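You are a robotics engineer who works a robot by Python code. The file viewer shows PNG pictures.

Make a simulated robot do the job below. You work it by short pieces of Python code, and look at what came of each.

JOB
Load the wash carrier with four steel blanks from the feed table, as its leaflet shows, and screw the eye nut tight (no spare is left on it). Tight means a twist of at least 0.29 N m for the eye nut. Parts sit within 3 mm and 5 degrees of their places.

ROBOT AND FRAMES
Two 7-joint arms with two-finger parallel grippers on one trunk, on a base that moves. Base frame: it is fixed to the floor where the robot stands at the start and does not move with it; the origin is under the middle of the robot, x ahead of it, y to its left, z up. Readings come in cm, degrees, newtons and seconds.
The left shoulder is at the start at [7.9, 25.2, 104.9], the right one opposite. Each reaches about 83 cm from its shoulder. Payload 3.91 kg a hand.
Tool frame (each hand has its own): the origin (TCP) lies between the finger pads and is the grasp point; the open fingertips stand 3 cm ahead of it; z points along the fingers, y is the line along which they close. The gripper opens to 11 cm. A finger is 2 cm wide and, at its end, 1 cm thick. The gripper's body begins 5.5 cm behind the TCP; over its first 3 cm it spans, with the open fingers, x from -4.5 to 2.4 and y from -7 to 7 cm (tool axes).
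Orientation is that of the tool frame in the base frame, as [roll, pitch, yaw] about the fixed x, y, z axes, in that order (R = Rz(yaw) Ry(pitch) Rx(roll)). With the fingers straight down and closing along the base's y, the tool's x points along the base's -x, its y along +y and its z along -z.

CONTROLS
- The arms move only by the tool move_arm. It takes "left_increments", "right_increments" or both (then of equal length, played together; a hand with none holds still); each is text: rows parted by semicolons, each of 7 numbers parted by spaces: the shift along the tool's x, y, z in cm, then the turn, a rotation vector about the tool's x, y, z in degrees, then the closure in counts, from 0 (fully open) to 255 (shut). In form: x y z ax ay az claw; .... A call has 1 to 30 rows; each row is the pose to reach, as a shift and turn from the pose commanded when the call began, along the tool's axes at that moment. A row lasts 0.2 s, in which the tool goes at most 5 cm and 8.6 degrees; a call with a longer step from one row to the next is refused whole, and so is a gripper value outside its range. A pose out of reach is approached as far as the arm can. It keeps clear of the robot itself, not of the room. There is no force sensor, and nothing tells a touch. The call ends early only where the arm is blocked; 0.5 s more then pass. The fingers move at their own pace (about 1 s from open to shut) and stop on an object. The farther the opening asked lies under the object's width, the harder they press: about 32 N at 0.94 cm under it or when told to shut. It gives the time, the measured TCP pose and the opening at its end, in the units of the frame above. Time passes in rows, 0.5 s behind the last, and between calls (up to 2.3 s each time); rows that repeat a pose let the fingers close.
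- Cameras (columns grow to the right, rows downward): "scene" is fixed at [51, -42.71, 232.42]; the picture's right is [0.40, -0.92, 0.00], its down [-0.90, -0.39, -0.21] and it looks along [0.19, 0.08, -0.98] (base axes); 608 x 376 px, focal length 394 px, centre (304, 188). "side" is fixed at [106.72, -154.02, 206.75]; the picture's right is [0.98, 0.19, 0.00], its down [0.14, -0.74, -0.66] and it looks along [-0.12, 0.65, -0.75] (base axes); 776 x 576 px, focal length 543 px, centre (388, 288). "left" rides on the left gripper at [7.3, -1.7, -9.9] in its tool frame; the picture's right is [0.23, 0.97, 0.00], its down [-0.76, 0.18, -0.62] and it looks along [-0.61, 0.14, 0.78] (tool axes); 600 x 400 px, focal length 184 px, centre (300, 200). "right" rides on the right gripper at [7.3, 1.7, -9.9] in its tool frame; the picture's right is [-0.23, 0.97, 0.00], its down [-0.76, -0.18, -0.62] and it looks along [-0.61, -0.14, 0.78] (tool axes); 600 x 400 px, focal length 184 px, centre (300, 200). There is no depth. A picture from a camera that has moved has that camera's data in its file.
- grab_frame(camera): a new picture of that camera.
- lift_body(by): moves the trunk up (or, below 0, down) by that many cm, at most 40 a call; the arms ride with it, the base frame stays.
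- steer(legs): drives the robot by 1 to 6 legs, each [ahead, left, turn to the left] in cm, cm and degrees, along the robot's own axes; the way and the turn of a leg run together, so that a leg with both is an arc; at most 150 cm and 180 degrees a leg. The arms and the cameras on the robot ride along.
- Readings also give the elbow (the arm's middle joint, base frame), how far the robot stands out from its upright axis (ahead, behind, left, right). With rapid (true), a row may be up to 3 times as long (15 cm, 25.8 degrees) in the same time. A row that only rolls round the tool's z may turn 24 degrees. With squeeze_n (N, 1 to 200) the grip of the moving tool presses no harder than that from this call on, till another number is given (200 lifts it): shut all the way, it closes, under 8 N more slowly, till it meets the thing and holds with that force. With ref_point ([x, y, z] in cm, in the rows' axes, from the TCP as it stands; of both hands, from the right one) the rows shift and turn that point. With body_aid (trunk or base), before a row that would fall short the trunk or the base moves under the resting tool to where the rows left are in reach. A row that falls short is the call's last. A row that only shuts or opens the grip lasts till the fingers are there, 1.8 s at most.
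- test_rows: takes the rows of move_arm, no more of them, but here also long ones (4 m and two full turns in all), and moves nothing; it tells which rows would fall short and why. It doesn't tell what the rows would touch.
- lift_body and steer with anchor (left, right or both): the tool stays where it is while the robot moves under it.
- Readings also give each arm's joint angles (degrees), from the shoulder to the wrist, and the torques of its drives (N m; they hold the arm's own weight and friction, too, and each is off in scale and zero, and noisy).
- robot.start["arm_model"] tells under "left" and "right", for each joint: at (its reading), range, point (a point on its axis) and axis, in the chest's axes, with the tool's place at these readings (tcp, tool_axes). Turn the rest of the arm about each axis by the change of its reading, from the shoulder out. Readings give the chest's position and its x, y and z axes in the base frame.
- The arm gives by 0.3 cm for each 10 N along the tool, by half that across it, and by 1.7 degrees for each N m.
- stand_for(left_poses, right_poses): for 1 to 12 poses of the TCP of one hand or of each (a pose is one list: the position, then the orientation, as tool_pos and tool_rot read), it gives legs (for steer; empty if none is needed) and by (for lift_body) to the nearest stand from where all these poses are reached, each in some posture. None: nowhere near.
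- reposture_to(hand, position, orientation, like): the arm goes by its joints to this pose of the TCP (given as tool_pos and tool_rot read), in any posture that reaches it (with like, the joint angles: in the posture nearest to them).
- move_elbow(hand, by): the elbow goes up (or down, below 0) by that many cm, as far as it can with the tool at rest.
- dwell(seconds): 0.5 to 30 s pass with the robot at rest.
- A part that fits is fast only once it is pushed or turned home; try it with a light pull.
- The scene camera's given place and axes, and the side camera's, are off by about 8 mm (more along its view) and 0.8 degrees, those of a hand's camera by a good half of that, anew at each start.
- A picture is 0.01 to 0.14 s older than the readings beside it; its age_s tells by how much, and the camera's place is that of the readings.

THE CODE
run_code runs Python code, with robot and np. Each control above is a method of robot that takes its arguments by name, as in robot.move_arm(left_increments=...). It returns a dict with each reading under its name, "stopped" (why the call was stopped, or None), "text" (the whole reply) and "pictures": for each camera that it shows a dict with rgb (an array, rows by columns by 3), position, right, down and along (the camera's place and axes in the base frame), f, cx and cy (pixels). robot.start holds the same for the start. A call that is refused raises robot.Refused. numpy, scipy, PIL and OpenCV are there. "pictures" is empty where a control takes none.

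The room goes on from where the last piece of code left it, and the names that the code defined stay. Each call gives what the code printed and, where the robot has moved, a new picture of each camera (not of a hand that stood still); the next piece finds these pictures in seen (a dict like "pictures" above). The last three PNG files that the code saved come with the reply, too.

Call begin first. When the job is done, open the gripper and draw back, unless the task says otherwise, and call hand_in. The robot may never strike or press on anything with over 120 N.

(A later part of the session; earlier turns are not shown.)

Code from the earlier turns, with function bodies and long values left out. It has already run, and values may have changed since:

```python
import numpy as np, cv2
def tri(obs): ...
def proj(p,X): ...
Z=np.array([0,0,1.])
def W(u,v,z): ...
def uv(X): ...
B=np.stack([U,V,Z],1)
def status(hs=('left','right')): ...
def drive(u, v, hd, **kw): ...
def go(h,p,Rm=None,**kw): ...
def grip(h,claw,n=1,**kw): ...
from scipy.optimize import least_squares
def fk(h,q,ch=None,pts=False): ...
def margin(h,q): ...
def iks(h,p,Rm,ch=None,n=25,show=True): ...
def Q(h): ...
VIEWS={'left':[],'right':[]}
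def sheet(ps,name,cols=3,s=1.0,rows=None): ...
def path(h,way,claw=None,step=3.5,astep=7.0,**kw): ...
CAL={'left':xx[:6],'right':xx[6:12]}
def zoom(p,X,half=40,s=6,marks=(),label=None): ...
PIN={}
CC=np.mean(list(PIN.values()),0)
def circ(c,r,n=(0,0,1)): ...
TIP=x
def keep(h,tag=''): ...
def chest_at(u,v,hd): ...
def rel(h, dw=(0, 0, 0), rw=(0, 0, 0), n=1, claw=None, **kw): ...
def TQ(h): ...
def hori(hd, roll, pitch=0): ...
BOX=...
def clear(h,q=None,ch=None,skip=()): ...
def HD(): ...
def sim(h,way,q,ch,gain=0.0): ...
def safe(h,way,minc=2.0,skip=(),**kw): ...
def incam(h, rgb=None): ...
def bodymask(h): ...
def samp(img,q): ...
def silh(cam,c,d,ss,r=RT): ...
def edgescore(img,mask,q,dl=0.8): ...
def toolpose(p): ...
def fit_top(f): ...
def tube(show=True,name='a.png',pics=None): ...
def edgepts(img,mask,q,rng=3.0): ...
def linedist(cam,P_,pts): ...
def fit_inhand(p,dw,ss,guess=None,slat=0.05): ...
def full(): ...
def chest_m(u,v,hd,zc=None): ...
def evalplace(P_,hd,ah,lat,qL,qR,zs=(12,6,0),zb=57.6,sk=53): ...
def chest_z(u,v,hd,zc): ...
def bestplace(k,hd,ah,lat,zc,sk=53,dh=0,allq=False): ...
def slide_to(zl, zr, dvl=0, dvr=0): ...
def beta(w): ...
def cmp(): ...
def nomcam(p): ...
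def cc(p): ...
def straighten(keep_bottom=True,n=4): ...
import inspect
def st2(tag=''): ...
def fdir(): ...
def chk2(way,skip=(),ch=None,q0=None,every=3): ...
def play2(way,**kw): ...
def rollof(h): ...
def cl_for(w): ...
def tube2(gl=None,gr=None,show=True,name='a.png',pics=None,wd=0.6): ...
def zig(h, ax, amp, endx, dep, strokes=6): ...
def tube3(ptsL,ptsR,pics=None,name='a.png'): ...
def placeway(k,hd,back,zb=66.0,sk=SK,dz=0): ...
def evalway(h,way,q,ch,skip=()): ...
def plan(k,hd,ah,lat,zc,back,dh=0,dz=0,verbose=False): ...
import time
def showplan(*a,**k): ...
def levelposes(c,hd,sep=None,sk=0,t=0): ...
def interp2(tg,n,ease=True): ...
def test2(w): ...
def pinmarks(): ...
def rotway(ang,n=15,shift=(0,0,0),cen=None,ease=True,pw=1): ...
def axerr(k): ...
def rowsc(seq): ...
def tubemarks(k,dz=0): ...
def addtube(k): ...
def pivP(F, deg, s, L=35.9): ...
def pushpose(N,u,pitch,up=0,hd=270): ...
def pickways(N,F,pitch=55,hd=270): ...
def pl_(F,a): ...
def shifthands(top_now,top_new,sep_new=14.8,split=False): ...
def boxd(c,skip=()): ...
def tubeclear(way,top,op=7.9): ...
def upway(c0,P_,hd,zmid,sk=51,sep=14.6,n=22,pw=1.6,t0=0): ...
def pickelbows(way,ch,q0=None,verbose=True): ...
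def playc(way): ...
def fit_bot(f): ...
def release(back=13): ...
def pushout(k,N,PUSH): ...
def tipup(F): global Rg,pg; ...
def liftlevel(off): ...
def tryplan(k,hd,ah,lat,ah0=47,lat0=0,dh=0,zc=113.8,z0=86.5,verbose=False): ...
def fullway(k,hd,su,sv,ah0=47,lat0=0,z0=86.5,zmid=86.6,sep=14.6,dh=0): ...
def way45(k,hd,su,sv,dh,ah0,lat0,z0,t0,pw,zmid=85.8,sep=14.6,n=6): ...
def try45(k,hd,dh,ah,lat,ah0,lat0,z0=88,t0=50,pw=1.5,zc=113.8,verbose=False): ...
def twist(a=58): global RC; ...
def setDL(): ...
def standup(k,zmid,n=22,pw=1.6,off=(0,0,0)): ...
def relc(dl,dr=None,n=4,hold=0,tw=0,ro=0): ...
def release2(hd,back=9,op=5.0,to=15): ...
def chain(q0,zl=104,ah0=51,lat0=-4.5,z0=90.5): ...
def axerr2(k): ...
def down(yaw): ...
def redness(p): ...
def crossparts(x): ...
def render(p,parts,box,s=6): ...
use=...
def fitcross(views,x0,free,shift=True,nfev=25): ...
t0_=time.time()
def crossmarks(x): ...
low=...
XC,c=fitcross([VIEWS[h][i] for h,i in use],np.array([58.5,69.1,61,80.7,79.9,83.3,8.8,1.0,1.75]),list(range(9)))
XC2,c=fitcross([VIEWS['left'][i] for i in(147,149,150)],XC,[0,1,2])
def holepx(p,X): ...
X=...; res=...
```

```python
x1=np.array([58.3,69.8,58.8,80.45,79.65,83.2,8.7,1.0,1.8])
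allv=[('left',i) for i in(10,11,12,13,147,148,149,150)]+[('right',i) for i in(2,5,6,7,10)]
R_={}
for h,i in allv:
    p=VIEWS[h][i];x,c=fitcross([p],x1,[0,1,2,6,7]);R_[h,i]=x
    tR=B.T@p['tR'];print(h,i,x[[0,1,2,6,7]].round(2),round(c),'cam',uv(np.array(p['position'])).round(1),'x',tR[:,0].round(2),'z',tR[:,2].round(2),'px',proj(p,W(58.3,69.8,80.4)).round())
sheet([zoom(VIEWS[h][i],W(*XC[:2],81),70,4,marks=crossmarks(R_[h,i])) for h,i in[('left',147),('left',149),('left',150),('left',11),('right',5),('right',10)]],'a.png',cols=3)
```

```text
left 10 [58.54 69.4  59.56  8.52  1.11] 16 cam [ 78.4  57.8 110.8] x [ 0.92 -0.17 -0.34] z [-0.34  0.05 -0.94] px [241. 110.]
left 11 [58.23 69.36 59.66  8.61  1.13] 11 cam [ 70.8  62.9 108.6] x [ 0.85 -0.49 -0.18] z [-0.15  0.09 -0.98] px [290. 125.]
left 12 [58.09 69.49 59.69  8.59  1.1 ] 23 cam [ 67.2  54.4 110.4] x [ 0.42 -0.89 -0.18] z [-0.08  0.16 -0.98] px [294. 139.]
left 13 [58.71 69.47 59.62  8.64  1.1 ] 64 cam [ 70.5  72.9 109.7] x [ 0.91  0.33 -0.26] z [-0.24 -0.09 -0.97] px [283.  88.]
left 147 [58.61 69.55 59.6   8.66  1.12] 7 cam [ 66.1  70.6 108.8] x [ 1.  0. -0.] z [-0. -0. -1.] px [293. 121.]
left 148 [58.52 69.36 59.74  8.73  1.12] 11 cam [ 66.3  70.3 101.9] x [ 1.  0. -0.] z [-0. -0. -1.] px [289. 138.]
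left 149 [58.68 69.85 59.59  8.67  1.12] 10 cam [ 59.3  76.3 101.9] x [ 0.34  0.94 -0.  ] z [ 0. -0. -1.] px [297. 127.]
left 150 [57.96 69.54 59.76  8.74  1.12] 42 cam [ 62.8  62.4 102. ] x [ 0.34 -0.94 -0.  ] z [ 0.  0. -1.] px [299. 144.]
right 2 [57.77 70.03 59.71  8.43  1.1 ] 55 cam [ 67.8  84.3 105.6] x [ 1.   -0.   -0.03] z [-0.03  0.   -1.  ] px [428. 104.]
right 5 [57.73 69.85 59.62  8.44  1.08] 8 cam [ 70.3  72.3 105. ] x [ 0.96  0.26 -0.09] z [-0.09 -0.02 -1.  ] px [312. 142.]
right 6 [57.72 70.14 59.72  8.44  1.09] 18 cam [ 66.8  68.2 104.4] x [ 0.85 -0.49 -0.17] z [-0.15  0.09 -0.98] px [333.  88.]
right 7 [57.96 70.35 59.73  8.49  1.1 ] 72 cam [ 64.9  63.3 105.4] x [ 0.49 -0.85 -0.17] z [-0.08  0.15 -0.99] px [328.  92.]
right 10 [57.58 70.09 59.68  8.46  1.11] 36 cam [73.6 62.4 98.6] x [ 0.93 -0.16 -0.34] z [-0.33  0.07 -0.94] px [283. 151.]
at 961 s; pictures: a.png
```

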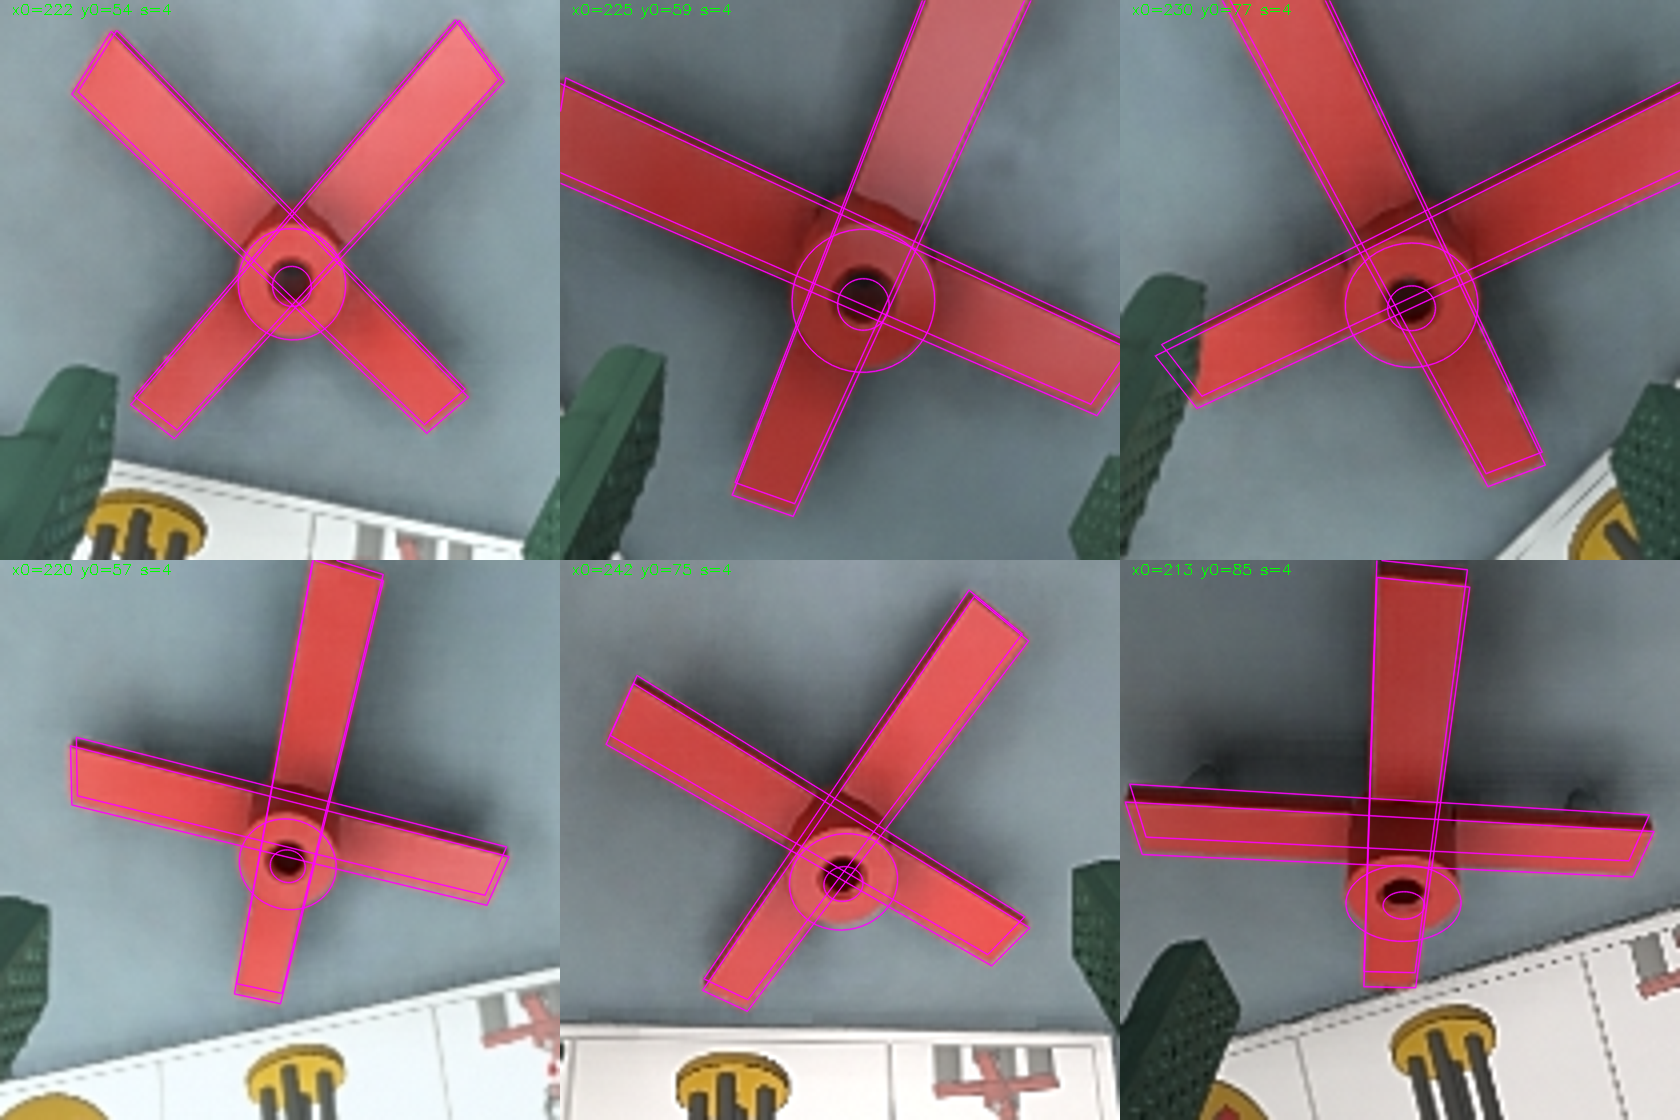

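```python
CV={k:cc(VIEWS[k[0]][k[1]]) for k in allv+[('left',141),('right',9)]}
XC,c=fitcross([CV[k] for k in[('left',10),('left',11),('left',147),('left',148),('left',149),('right',5),('right',6),('right',10)]],x1,list(range(9)));print(XC.round(2),c)
for k in allv:
    x,c=fitcross([CV[k]],XC,[0,1,2,6]);print(k,x[[0,1,2,6]].round(2),round(c))
X,res=tri([(CV['left',149],229+289/4,62+283/4),(CV['right',10],214+(839-560)/4,82+345/4),(CV['right',9],297+(1399-1120)/4,62+352/4),(CV['left',141],472+340/4,122+(801-560)/4)]);print(uv(X),res)
def pinsof(x,z,r=0.4):
    return [circ(W(x[0]+6.5*np.cos(np.radians(x[2]+90*k)),x[1]+6.5*np.sin(np.radians(x[2]+90*k)),z),r,Z) for k in range(4)]
sheet([zoom(CV[k],W(*XC[:2],81),70,4,marks=crossmarks(XC)+pinsof(XC,77.8)) for k in[('left',149),('right',10),('right',9),('left',141)]],'a.png',cols=2)
```

```text
[58.24 69.83 60.11 80.79 80.19 83.14  8.47  1.11  1.88] 162.10821754217147
('left', 10) [58.23 69.71 59.99  8.44] 8
('left', 11) [58.27 69.84 60.12  8.47] 8
('left', 12) [58.34 69.82 60.12  8.44] 22
('left', 13) [58.28 69.81 60.01  8.51] 55
('left', 147) [58.16 69.9  59.99  8.48] 6
('left', 148) [58.29 69.83 60.08  8.48] 9
('left', 149) [58.21 69.79 60.03  8.44] 9
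('left', 150) [58.3  69.89 60.14  8.5 ] 38
('right', 2) [58.39 69.98 60.1   8.47] 54
('right', 5) [58.26 69.85 59.98  8.49] 4
('right', 6) [58.24 69.83 60.06  8.5 ] 20
('right', 7) [58.29 69.82 60.05  8.51] 72
('right', 10) [58.27 69.94 60.09  8.49] 33
[58.28 69.89 83.08] [0.02, 0.06, 0.03, 0.04]
at 961 s; pictures: a.png
```

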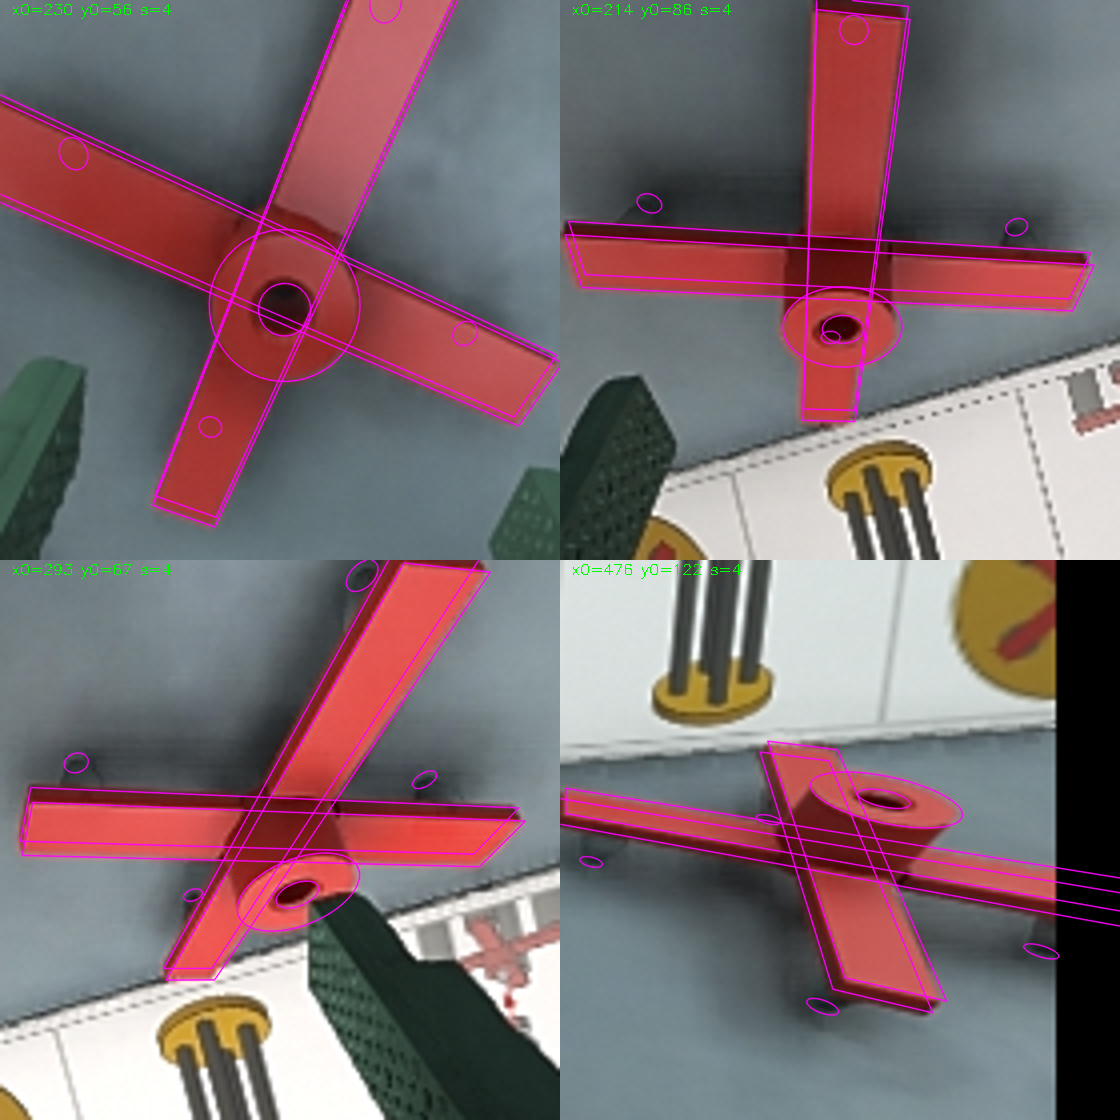

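```python
status()
print(XC, CC, TIP, PIN)
import inspect
p=keep('left')
from PIL import Image
Image.fromarray(p['rgb']).resize((1200,800),Image.LANCZOS).save('a.png')
print(len(VIEWS['left']))
```

```text
t 960.7 robot uv [105.96  89.42] head_uv 179.6 trunk [-49.6, 1.8] out [58.1, 28.0, 51.2, 55.1] chest [106.03  89.23 124.74]
left p [58.81 68.92 91.79] x [ 1.     0.    -0.002] y [-0.    -1.    -0.002] z [-0.002  0.002 -1.   ] open 8.35 
   q [89.2, 39.8, -95.8, 95.7, 78.8, -77.3, 57.8] tq [19.11, 0.71, 8.8, 1.06, 0.13, 0.06, -0.07] elbow [ 77.24  45.04 118.31]
right p [ 51.11 111.4  123.02] x [-0.127  0.992  0.   ] y [ 0.002  0.    -1.   ] z [-0.992 -0.127 -0.002] open 11.0 
   q [57.3, 44.7, -38.5, 126.4, 2.2, -60.7, -34.9] tq [19.5, 2.59, 7.22, 2.81, -0.5, 0.79, -0.1] elbow [ 84.68 136.6  108.37]
[58.24406337 69.83054865 60.10796573 80.78577455 80.19149032 83.14391903  8.46539742  1.11274161  1.87559911] [64.77   12.5275 63.65  ] [64.8  12.47 98.36] {'A': array([70.74, 15.12, 63.59]), 'B': array([67.32,  6.55, 63.62]), 'C': array([62.24, 18.47, 63.73]), 'D': array([58.78,  9.97, 63.66])}
152
at 961 s; pictures: a.png
```

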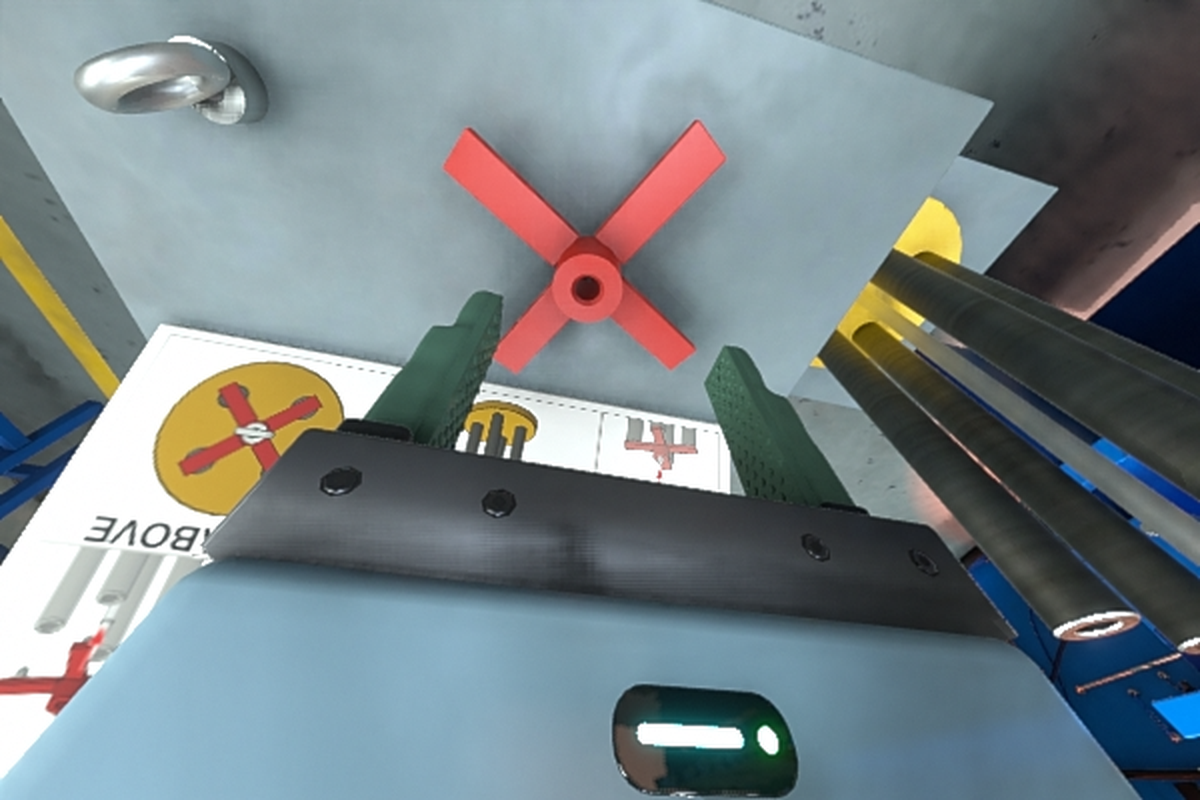

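```python
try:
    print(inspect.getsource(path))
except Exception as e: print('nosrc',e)
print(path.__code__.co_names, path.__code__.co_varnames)
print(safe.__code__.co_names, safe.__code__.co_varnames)
print(BOX.keys() if hasattr(BOX,'keys') else BOX)
print(cl_for(6.0), cl_for(3.7))
r=go('left',W(XC[0],XC[1],88.5),down(XC[2]-45),claw=cl_for(6.0))
st2('hover')
p=keep('left')
im=zoom(p,W(XC[0],XC[1],82),half=110,s=4,marks=crossmarks(XC))
print(type(im))
sheet([im],'a.png',cols=1)
```

```text
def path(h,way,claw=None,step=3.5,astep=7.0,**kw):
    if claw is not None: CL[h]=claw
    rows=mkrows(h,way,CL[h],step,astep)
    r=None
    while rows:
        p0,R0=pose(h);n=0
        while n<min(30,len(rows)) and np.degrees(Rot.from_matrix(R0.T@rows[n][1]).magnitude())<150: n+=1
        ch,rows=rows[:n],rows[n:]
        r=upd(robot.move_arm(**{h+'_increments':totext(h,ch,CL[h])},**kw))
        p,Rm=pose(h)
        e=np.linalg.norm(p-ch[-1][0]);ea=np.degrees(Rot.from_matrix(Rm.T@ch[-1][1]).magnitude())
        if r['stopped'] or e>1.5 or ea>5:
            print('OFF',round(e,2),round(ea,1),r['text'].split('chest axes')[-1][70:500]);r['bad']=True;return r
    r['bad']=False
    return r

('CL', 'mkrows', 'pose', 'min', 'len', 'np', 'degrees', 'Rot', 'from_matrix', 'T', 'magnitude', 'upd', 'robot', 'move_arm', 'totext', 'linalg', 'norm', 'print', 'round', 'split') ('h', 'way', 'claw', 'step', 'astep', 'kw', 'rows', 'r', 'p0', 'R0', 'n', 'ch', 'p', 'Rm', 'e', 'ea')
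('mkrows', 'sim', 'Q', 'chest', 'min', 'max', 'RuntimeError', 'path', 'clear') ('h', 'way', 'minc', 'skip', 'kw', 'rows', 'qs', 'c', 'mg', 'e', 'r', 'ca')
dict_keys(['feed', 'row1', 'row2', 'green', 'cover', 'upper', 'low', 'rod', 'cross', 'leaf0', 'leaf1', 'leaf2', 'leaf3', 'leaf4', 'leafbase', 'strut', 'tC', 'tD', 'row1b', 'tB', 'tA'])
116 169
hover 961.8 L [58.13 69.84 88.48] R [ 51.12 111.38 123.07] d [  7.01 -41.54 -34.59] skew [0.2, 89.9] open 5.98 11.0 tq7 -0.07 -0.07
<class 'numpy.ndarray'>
at 962 s; pictures: scene, left, side, a.png
```

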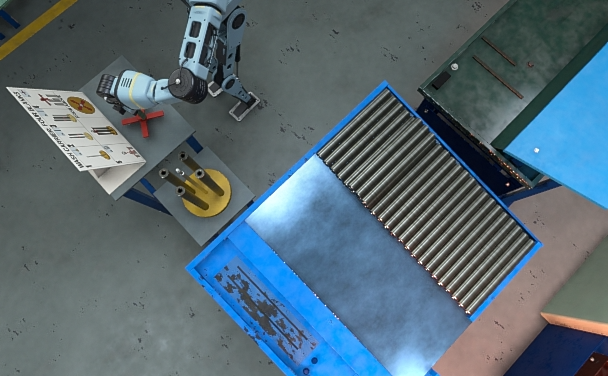

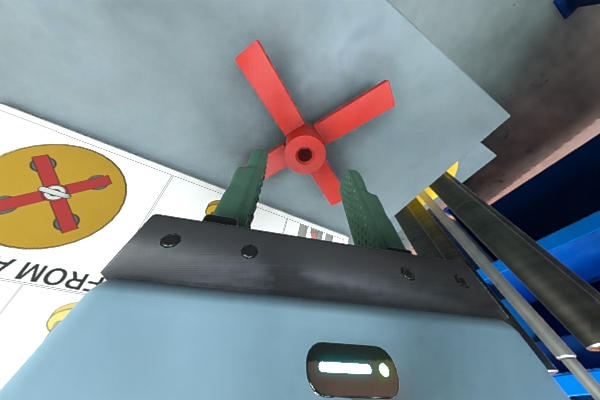

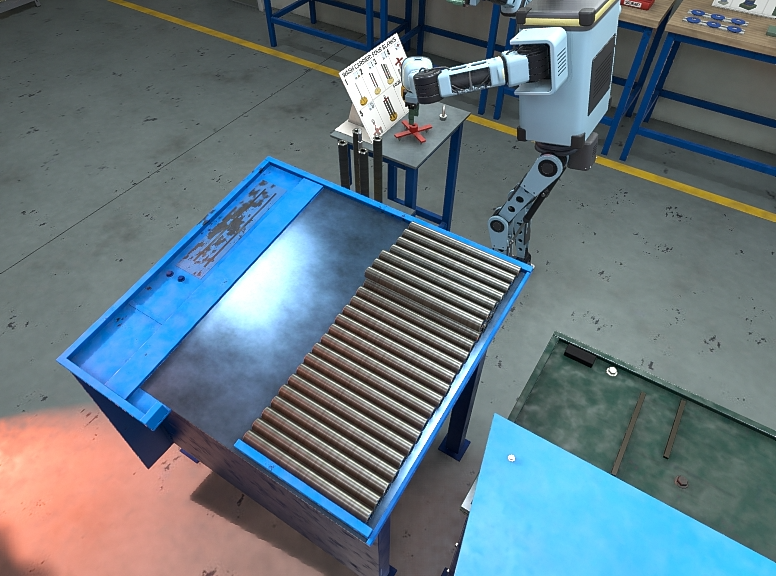

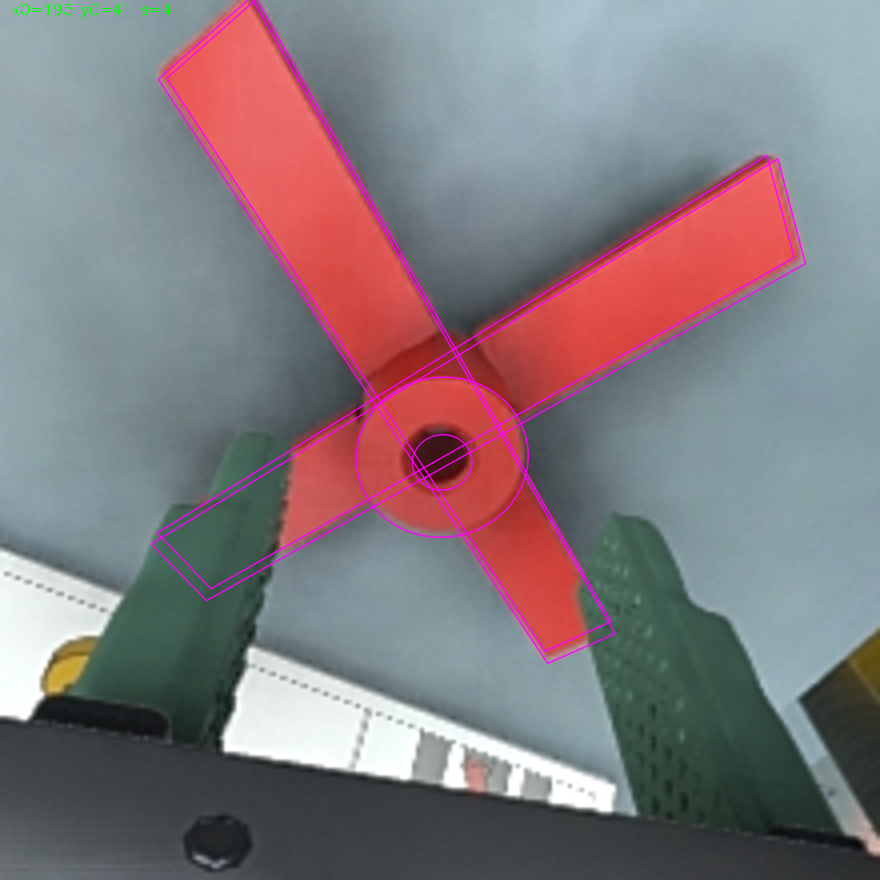

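```python
r=go('left',W(XC[0],XC[1],84.15),down(XC[2]-45),step=1.5)
st2('down')
p=keep('left')
im=zoom(p,W(XC[0],XC[1],82),half=110,s=4,marks=crossmarks(XC))
sheet([im],'a.png',cols=1)
```

```text
down 962.7 L [58.21 69.88 84.22] R [ 51.12 111.38 123.06] d [  7.09 -41.5  -38.84] skew [0.2, 89.9] open 5.98 11.0 tq7 -0.1 -0.07
at 963 s; pictures: scene, left, side, a.png
```

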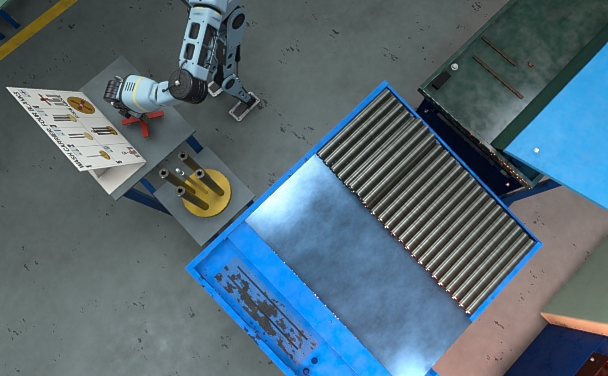

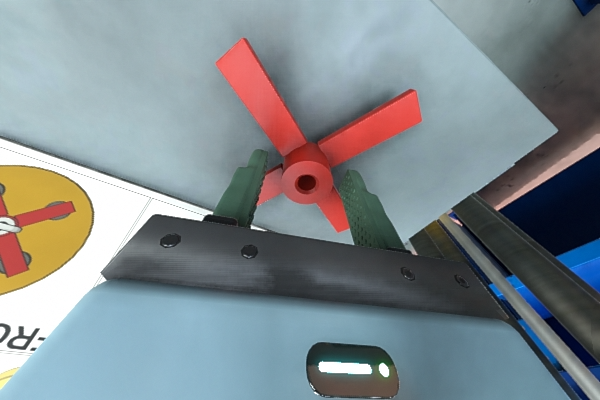

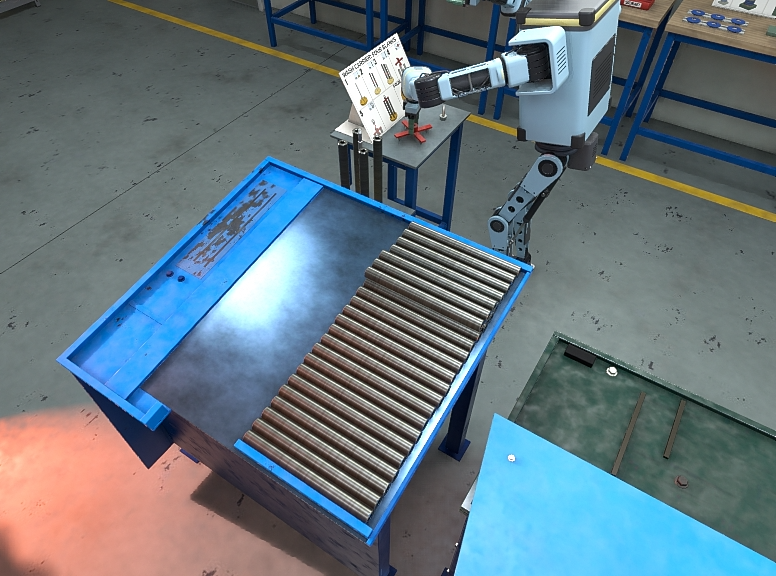

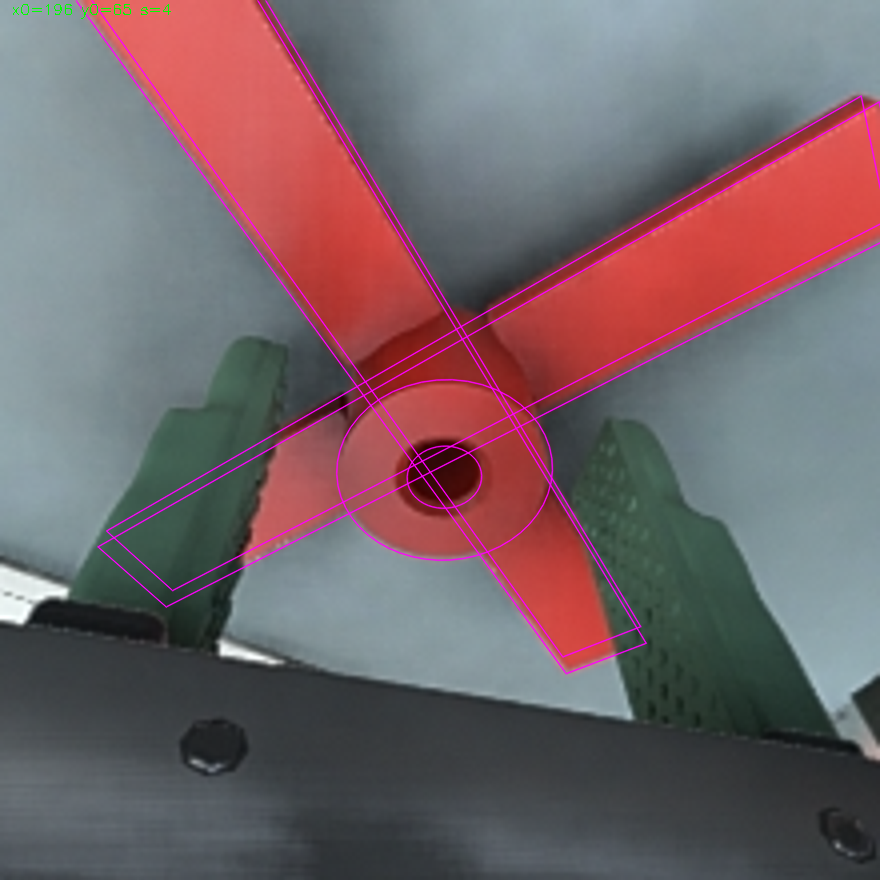

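```python
r=grip('left',cl_for(4.3),2,squeeze_n=200); st2('near')
r=grip('left',255,5,squeeze_n=10); st2('soft')
r=grip('left',255,3,squeeze_n=200); st2('full')
p0=keep('left'); tq0=TQ('left').copy()
r=rel('left',(0,0,3.0),n=4); st2('lift')
p=keep('left')
print(np.round(TQ('left')-tq0,2))
# cross in tool frame
X1,c=fitcross([p0],XC.copy(),[0,1,2]); print(X1[:3],c)
X2=X1.copy(); dz=uv(p['tp'])[2]-uv(p0['tp'])[2]; X2[3:6]+=dz; X2[:2]+=(uv(p['tp'])-uv(p0['tp']))[:2]
sheet([zoom(p0,W(X1[0],X1[1],82),half=130,s=3,marks=crossmarks(X1)),zoom(p,W(X2[0],X2[1],82+dz),half=130,s=3,marks=crossmarks(X2))],'a.png',cols=2)
```

```text
near 963.5 L [58.21 69.89 84.23] R [ 51.12 111.39 123.04] d [  7.09 -41.5  -38.81] skew [0.2, 89.9] open 4.29 11.0 tq7 -0.02 -0.08
soft 965.5 L [58.21 69.88 84.23] R [ 51.12 111.39 123.05] d [  7.09 -41.51 -38.82] skew [0.1, 89.9] open 3.48 11.0 tq7 -0.08 -0.05
full 966.2 L [58.21 69.88 84.23] R [ 51.12 111.39 123.05] d [  7.09 -41.51 -38.82] skew [0.1, 89.9] open 3.45 11.0 tq7 0.06 -0.11
lift 967.4 L [58.11 69.78 87.33] R [ 51.09 111.37 123.06] d [  7.02 -41.59 -35.73] skew [0.1, 89.9] open 3.45 11.0 tq7 -0.03 -0.08
[ 3.34 -1.17  2.33  0.15  0.05 -0.02 -0.09]
[58.29816109 69.88701852 59.99923473] 386.7227026963234
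at 967 s; pictures: scene, left, side, a.png
```

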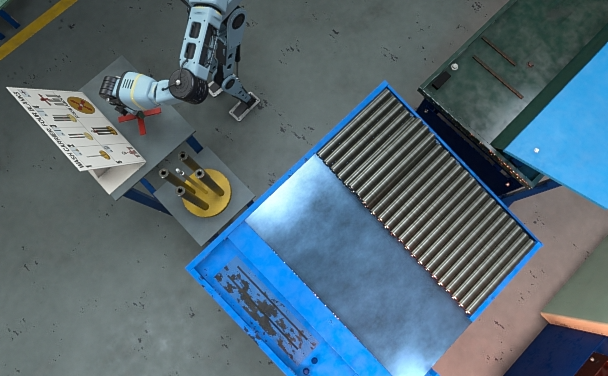

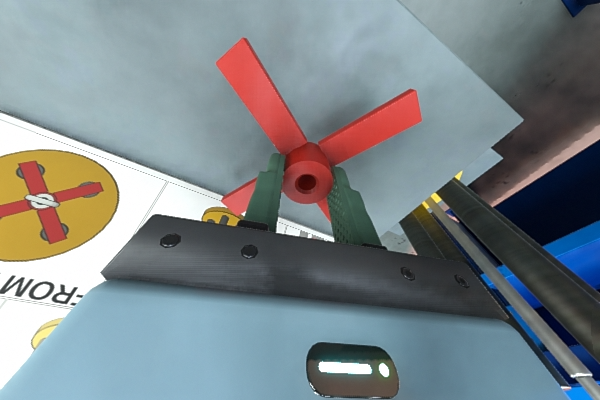

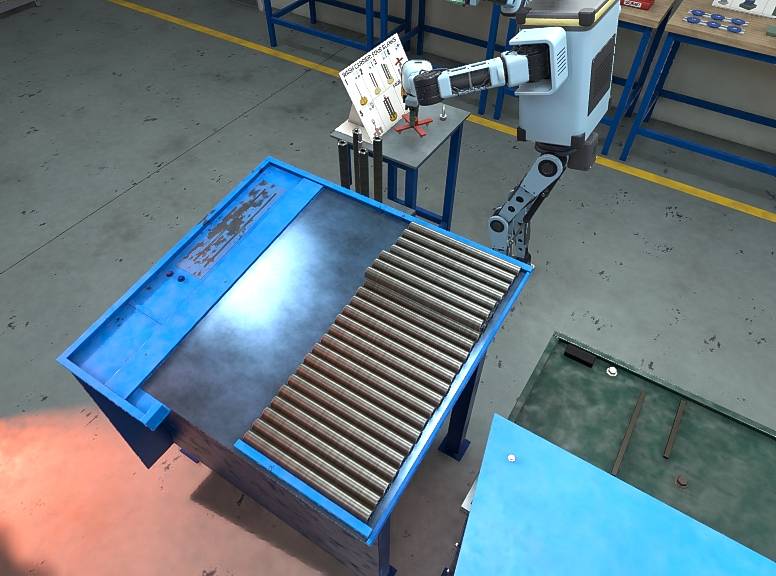

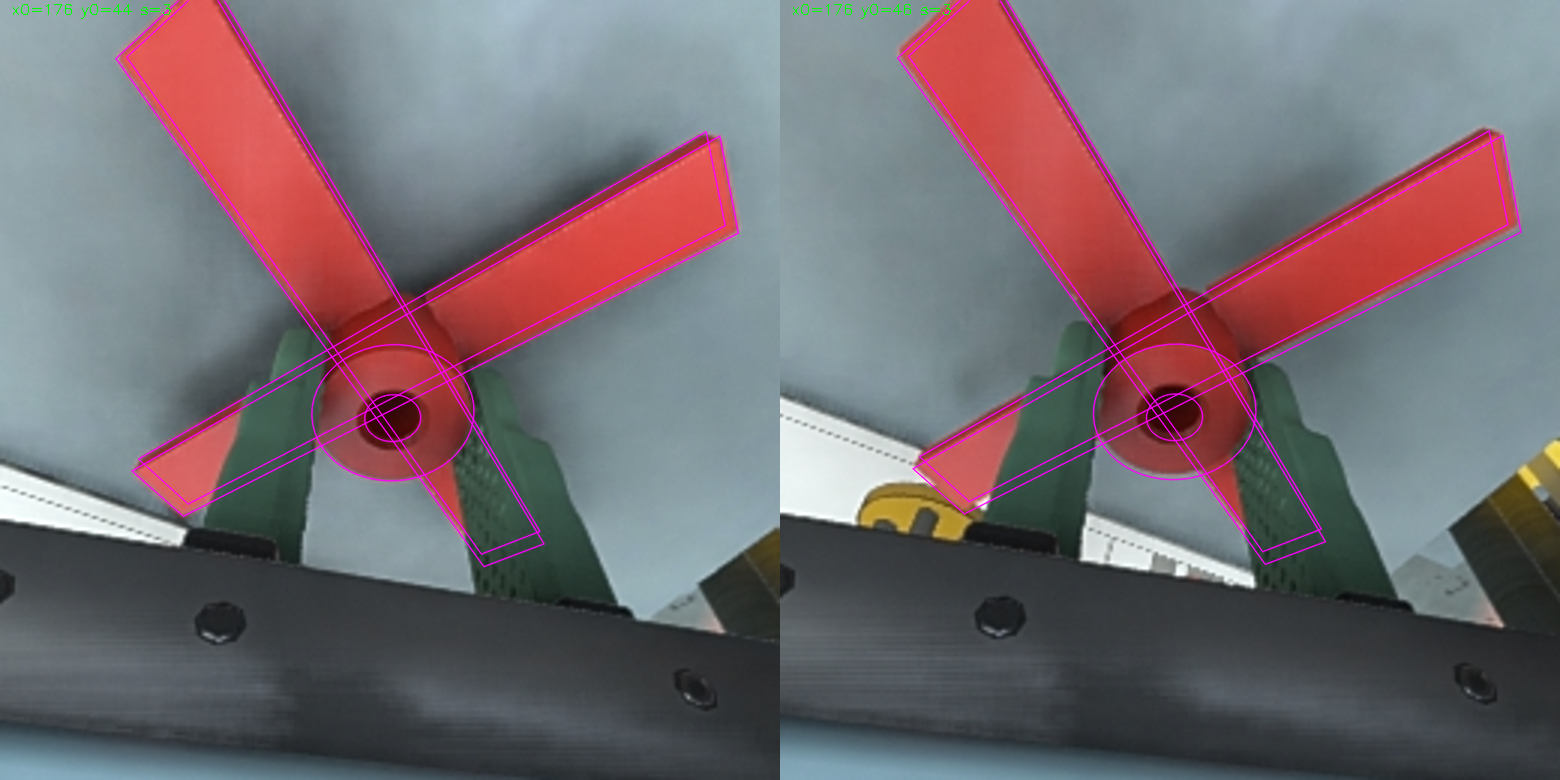

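```python
tp,tR=p0['tp'],p0['tR']
HUBT=tR.T@(W(X1[0],X1[1],X1[4])-tp)      # hub underside centre in the tool frame
a=np.radians(X1[2]); ex=B@np.array([np.cos(a),np.sin(a),0]); XR=tR.T@np.stack([ex,np.cross(Z,ex),Z],1)  # cross axes in tool frame
print(HUBT,XR)
print(BOX)
r=safe('left',[(W(58.3,69.9,100),down(15)),(W(64,70,110),down(0.4))],skip=('cross',),step=2.5)
st2('up'); status()
```

```text
[0.08634413 0.02758444 4.03846769] [[ 0.70834927 -0.70586211  0.        ]
 [-0.70586103 -0.70834819 -0.00174533]
 [ 0.00123196  0.0012363  -0.99999848]]
{'feed': ([35.5, -75, 55], [134.5, 10, 94]), 'row1': ([94.3, -60, 90], [131.3, 4.2, 95.45]), 'row2': ([94.4, -19, 90], [131.2, -4.7, 97.6]), 'green': ([146, -60, 0], [260, 0.5, 84.5]), 'cover': ([143, -100, 0], [260, -36, 98]), 'upper': ([28.5, 51.5, 0], [70.6, 99.6, 77.8]), 'low': ([40, 21, 0], [70.5, 51, 55.7]), 'rod': ([54.6, 35.05, 55], [56.2, 36.65, 98.4]), 'cross': ([49, 59, 77], [68, 78, 83.6]), 'leaf0': ([31.5, 55, 99.2], [35.419999999999995, 98, 104.2]), 'leaf1': ([34.62, 55, 94.2], [38.54, 98, 99.2]), 'leaf2': ([37.74, 55, 89.2], [41.66, 98, 94.2]), 'leaf3': ([40.86, 55, 84.2], [44.78, 98, 89.2]), 'leaf4': ([43.980000000000004, 55, 79.2], [47.9, 98, 84.2]), 'leafbase': ([29, 55, 77], [48, 98, 79]), 'strut': ([29, 72, 77], [46, 80, 102]), 'tC': ([np.float64(49.04), np.float64(38.69), 55], [np.float64(52.54), np.float64(42.19), 93.8]), 'tD': ([np.float64(49.02), np.float64(29.51), 55], [np.float64(52.52), np.float64(33.010000000000005), 93.8]), 'row1b': ([94.3, 4.2, 90], [131.3, 7.7, 95.9]), 'tB': ([np.float64(58.21), np.float64(29.54), 55], [np.float64(61.71), np.float64(33.04), 93.8]), 'tA': ([np.float64(58.17), np.float64(38.77), 55], [np.float64(61.67), np.float64(42.27), 93.8])}
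up 970.1 L [ 63.83  69.97 110.04] R [ 51.09 111.38 123.  ] d [ 12.74 -41.41 -12.96] skew [0.1, 89.9] open 3.45 11.0 tq7 0.09 -0.12
t 970.1 robot uv [105.97  89.43] head_uv 179.6 trunk [-49.6, 1.8] out [58.2, 28.0, 53.2, 55.0] chest [106.02  89.2  124.75]
left p [ 63.83  69.97 110.04] x [1.    0.012 0.   ] y [ 0.012 -1.    -0.002] z [-0.     0.002 -1.   ] open 3.45 
   q [104.7, 44.9, -85.3, 112.2, 94.5, -95.3, 68.6] tq [19.8, -1.3, 10.55, -0.95, 0.14, 0.11, 0.09] elbow [ 78.23  43.11 125.88]
right p [ 51.09 111.38 123.  ] x [-0.127  0.992  0.   ] y [ 0.002  0.    -1.   ] z [-0.992 -0.127 -0.002] open 11.0 
   q [57.2, 44.7, -38.5, 126.4, 2.2, -60.7, -34.9] tq [19.27, 2.73, 7.5, 2.66, -0.59, 0.63, -0.12] elbow [ 85.03 136.51 108.58]
at 970 s; pictures: scene, left, side
```

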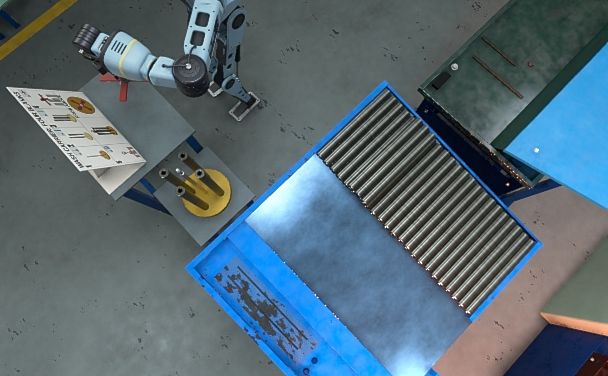

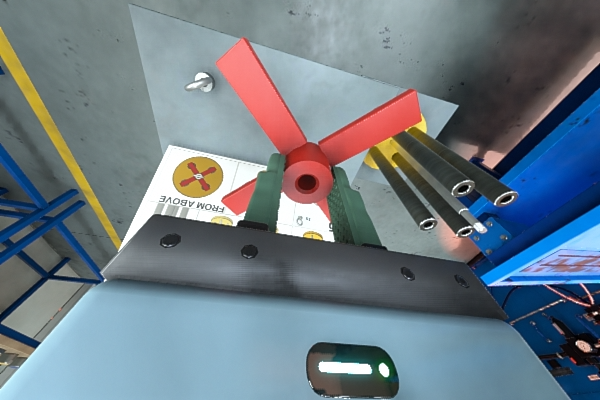

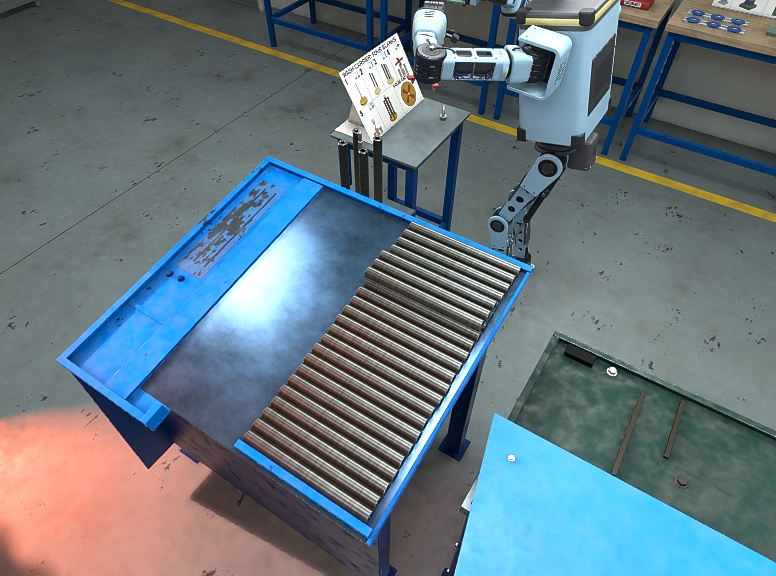

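```python
BOX.pop('cross',None)
for st in [(103,58,180),(101,56,180),(100,54,180)]:
    ch=chest_at(*st)
    way=[(W(55.4,35.85,110),down(0.4)),(W(55.4,35.85,104),down(0.4)),(W(55.4,35.85,97.6),down(0.4))]
    q0=Q('left')
    print(st, 'hand after drive',uv(fk('left',q0,ch)[0]).round(1), clear('left',q0,ch), clear('right',Q('right'),ch))
    for q,e in sim('left',way,q0,ch): print('  ',q.round(0),round(e,2),round(margin('left',q)),clear('left',q,ch,skip=('rod','tA','tB','tC','tD')))
    for hd,roll in [(270,0),(270,90),(270,-90),(270,180),(240,0),(240,90),(240,-90),(240,180)]:
        Rm=hori(hd,roll,0)
        d=Rm[:,2]
        out=iks('right',W(55.4,35.85,98)-d*18,Rm,ch,n=8,show=False)
        print('  R',hd,roll,'x',uv(Rm[:,0]).round(1),[ (o.round(0),round(margin('right',o))) for o in out[:1]])
```

```text
(103, 58, 180) hand after drive [ 61.   38.3 110.1] [(17.3, 'body', 'rod'), (21.0, 'neck', 'rod')] [(16.4, 'body', 'strut'), (21.5, 'neck', 'strut')]
   [104.  43. -86.  99.  93. -96.  57.] 0.0 19 [(23.9, 'body', 'leaf0'), (25.0, 'body', 'leaf1')]
   [ 99.  43. -89. 100.  88. -90.  57.] 0.0 25 [(21.4, 'body', 'leaf0'), (21.4, 'body', 'leaf1')]
   [ 93.  42. -92.  98.  83. -84.  56.] 0.0 31 [(18.8, 'body', 'leaf1'), (18.9, 'body', 'leaf2')]
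  R 270 0 x [0. 0. 1.] [(array([ 49.,  19., -52.,  78., -51.,  49., -89.]), 42)]
  R 270 90 x [ 1. -0.  0.] [(array([ 77.,  26., -98.,  78.,  12.,  39., 142.]), 30)]
  R 270 -90 x [-1.  0.  0.] [(array([ 59.,  24., -68.,  78., -30.,  42., -11.]), 47)]
  R 270 180 x [ 0. -0. -1.] [(array([ 67.,  26., -83.,  78., -10.,  39.,  67.]), 49)]
  R 240 0 x [0. 0. 1.] [(array([  17.,   14.,  -41.,  112., -124.,   22.,  -39.]), 32)]
  R 240 90 x [ 0.9 -0.5  0. ] [(array([ 52.,  31., -83., 112., 126.,  20.,   8.]), 32)]
  R 240 -90 x [-0.9  0.5  0. ] [(array([ 38.,  28., -67., 112., -23., -11., -33.]), 32)]
  R 240 180 x [ 0. -0. -1.] [(array([ 59.,  31., -92., 112., 121.,  25., -73.]), 32)]
(101, 56, 180) hand after drive [ 59.   36.3 110.1] [(17.1, 'body', 'rod'), (20.6, 'neck', 'rod')] [(15.5, 'body', 'strut'), (20.3, 'neck', 'strut')]
   [105.  42. -86. 104.  94. -95.  62.] 0.0 20 [(23.9, 'body', 'leaf0'), (25.0, 'body', 'leaf1')]
   [ 99.  42. -89. 104.  88. -90.  62.] 0.0 25 [(21.4, 'body', 'leaf0'), (21.4, 'body', 'leaf1')]
   [ 93.  42. -92. 103.  82. -84.  62.] 0.0 31 [(18.8, 'body', 'leaf1'), (18.9, 'body', 'leaf2')]
  R 270 0 x [0. 0. 1.] [(array([ 45.,  23., -49.,  84., -53.,  49., -87.]), 46)]
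  R 270 90 x [ 1. -0.  0.] [(array([  78.,   31., -101.,   84.,   16.,   38.,  138.]), 34)]
  R 270 -90 x [-1.  0.  0.] [(array([ 74.,  31., -96.,  84.,   9.,  37., -37.]), 51)]
  R 270 180 x [ 0. -0. -1.] [(array([ 65.,  31., -82.,  84., -12.,  38.,  67.]), 54)]
  R 240 0 x [0. 0. 1.] [(array([  14.,   17.,  -40.,  117., -123.,   22.,  -40.]), 27)]
  R 240 90 x [ 0.9 -0.5  0. ] [(array([ 49.,  35., -82., 117., 125.,  20.,   7.]), 27)]
  R 240 -90 x [-0.9  0.5  0. ] [(array([   8.,   10.,  -32.,  117., -118.,   30.,   38.]), 27)]
  R 240 180 x [ 0. -0. -1.] [(array([ 56.,  36., -91., 117., 120.,  25., -74.]), 27)]
(100, 54, 180) hand after drive [ 58.   34.3 110.1] [(17.2, 'body', 'rod'), (20.5, 'neck', 'rod')] [(15.1, 'body', 'strut'), (19.5, 'cam', 'strut')]
   [105.  40. -86. 105.  94. -95.  66.] 0.0 20 [(23.9, 'body', 'leaf0'), (25.0, 'body', 'leaf1')]
   [ 99.  40. -89. 106.  88. -90.  66.] 0.0 25 [(21.4, 'body', 'leaf0'), (21.4, 'body', 'leaf1')]
   [ 93.  40. -93. 104.  82. -84.  65.] 0.0 31 [(18.8, 'body', 'leaf1'), (18.9, 'body', 'leaf2')]
  R 270 0 x [0. 0. 1.] [(array([ 42.,  24., -45.,  87., -55.,  51., -85.]), 47)]
  R 270 90 x [ 1. -0.  0.] [(array([ 75.,  35., -98.,  87.,  11.,  38., 141.]), 31)]
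  R 270 -90 x [-1.  0.  0.] [(array([ 61.,  34., -77.,  87., -18.,  39., -19.]), 57)]
  R 270 180 x [ 0. -0. -1.] [(array([ 64.,  34., -82.,  87., -11.,  38.,  66.]), 57)]
  R 240 0 x [0. 0. 1.] [(array([  12.,   21.,  -39.,  120., -120.,   21.,  -41.]), 24)]
  R 240 90 x [ 0.9 -0.5  0. ] [(array([  19.,   28.,  -49.,  120., -136.,   13., -109.]), 24)]
  R 240 -90 x [-0.9  0.5  0. ] [(array([   6.,   14.,  -32.,  120., -115.,   29.,   38.]), 24)]
  R 240 180 x [ 0. -0. -1.] [(array([   2.,    6.,  -25.,  120., -114.,   37.,  121.]), 24)]
at 970 s; pictures: none, as the robot has not moved
```

```python
r=drive(102,57,HD()); print(r['stopped']); status()
p=keep('left')
sheet([zoom(p,TIP,half=100,s=4,marks=[circ(TIP,0.3,Z)]+[circ(np.r_[PIN[k][:2],93.75],0.9,Z) for k in PIN])],'a.png',cols=1)
```

```text
None
t 973.8 robot uv [102.39  56.95] head_uv 180.0 trunk [-49.6, 1.8] out [58.2, 28.0, 53.1, 55.0] chest [102.25  57.22 124.7 ]
left p [ 60.2   37.87 109.98] x [ 1.    0.01 -0.  ] y [ 0.01  -1.    -0.002] z [-0.     0.002 -1.   ] open 3.45 
   q [104.6, 44.7, -85.4, 112.1, 94.4, -95.3, 68.3] tq [20.33, 0.34, 10.5, -0.7, 0.26, 0.12, -0.01] elbow [ 74.45  10.66 125.75]
right p [ 47.23  78.97 122.97] x [-0.131  0.991 -0.002] y [ 0.002 -0.002 -1.   ] z [-0.991 -0.131 -0.002] open 11.0 
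   q [57.3, 44.7, -38.5, 126.4, 2.2, -60.7, -34.9] tq [18.56, 2.92, 7.4, 2.6, -0.58, 0.72, -0.09] elbow [ 80.84 104.52 108.64]
at 974 s; pictures: scene, right, left, side, a.png
```

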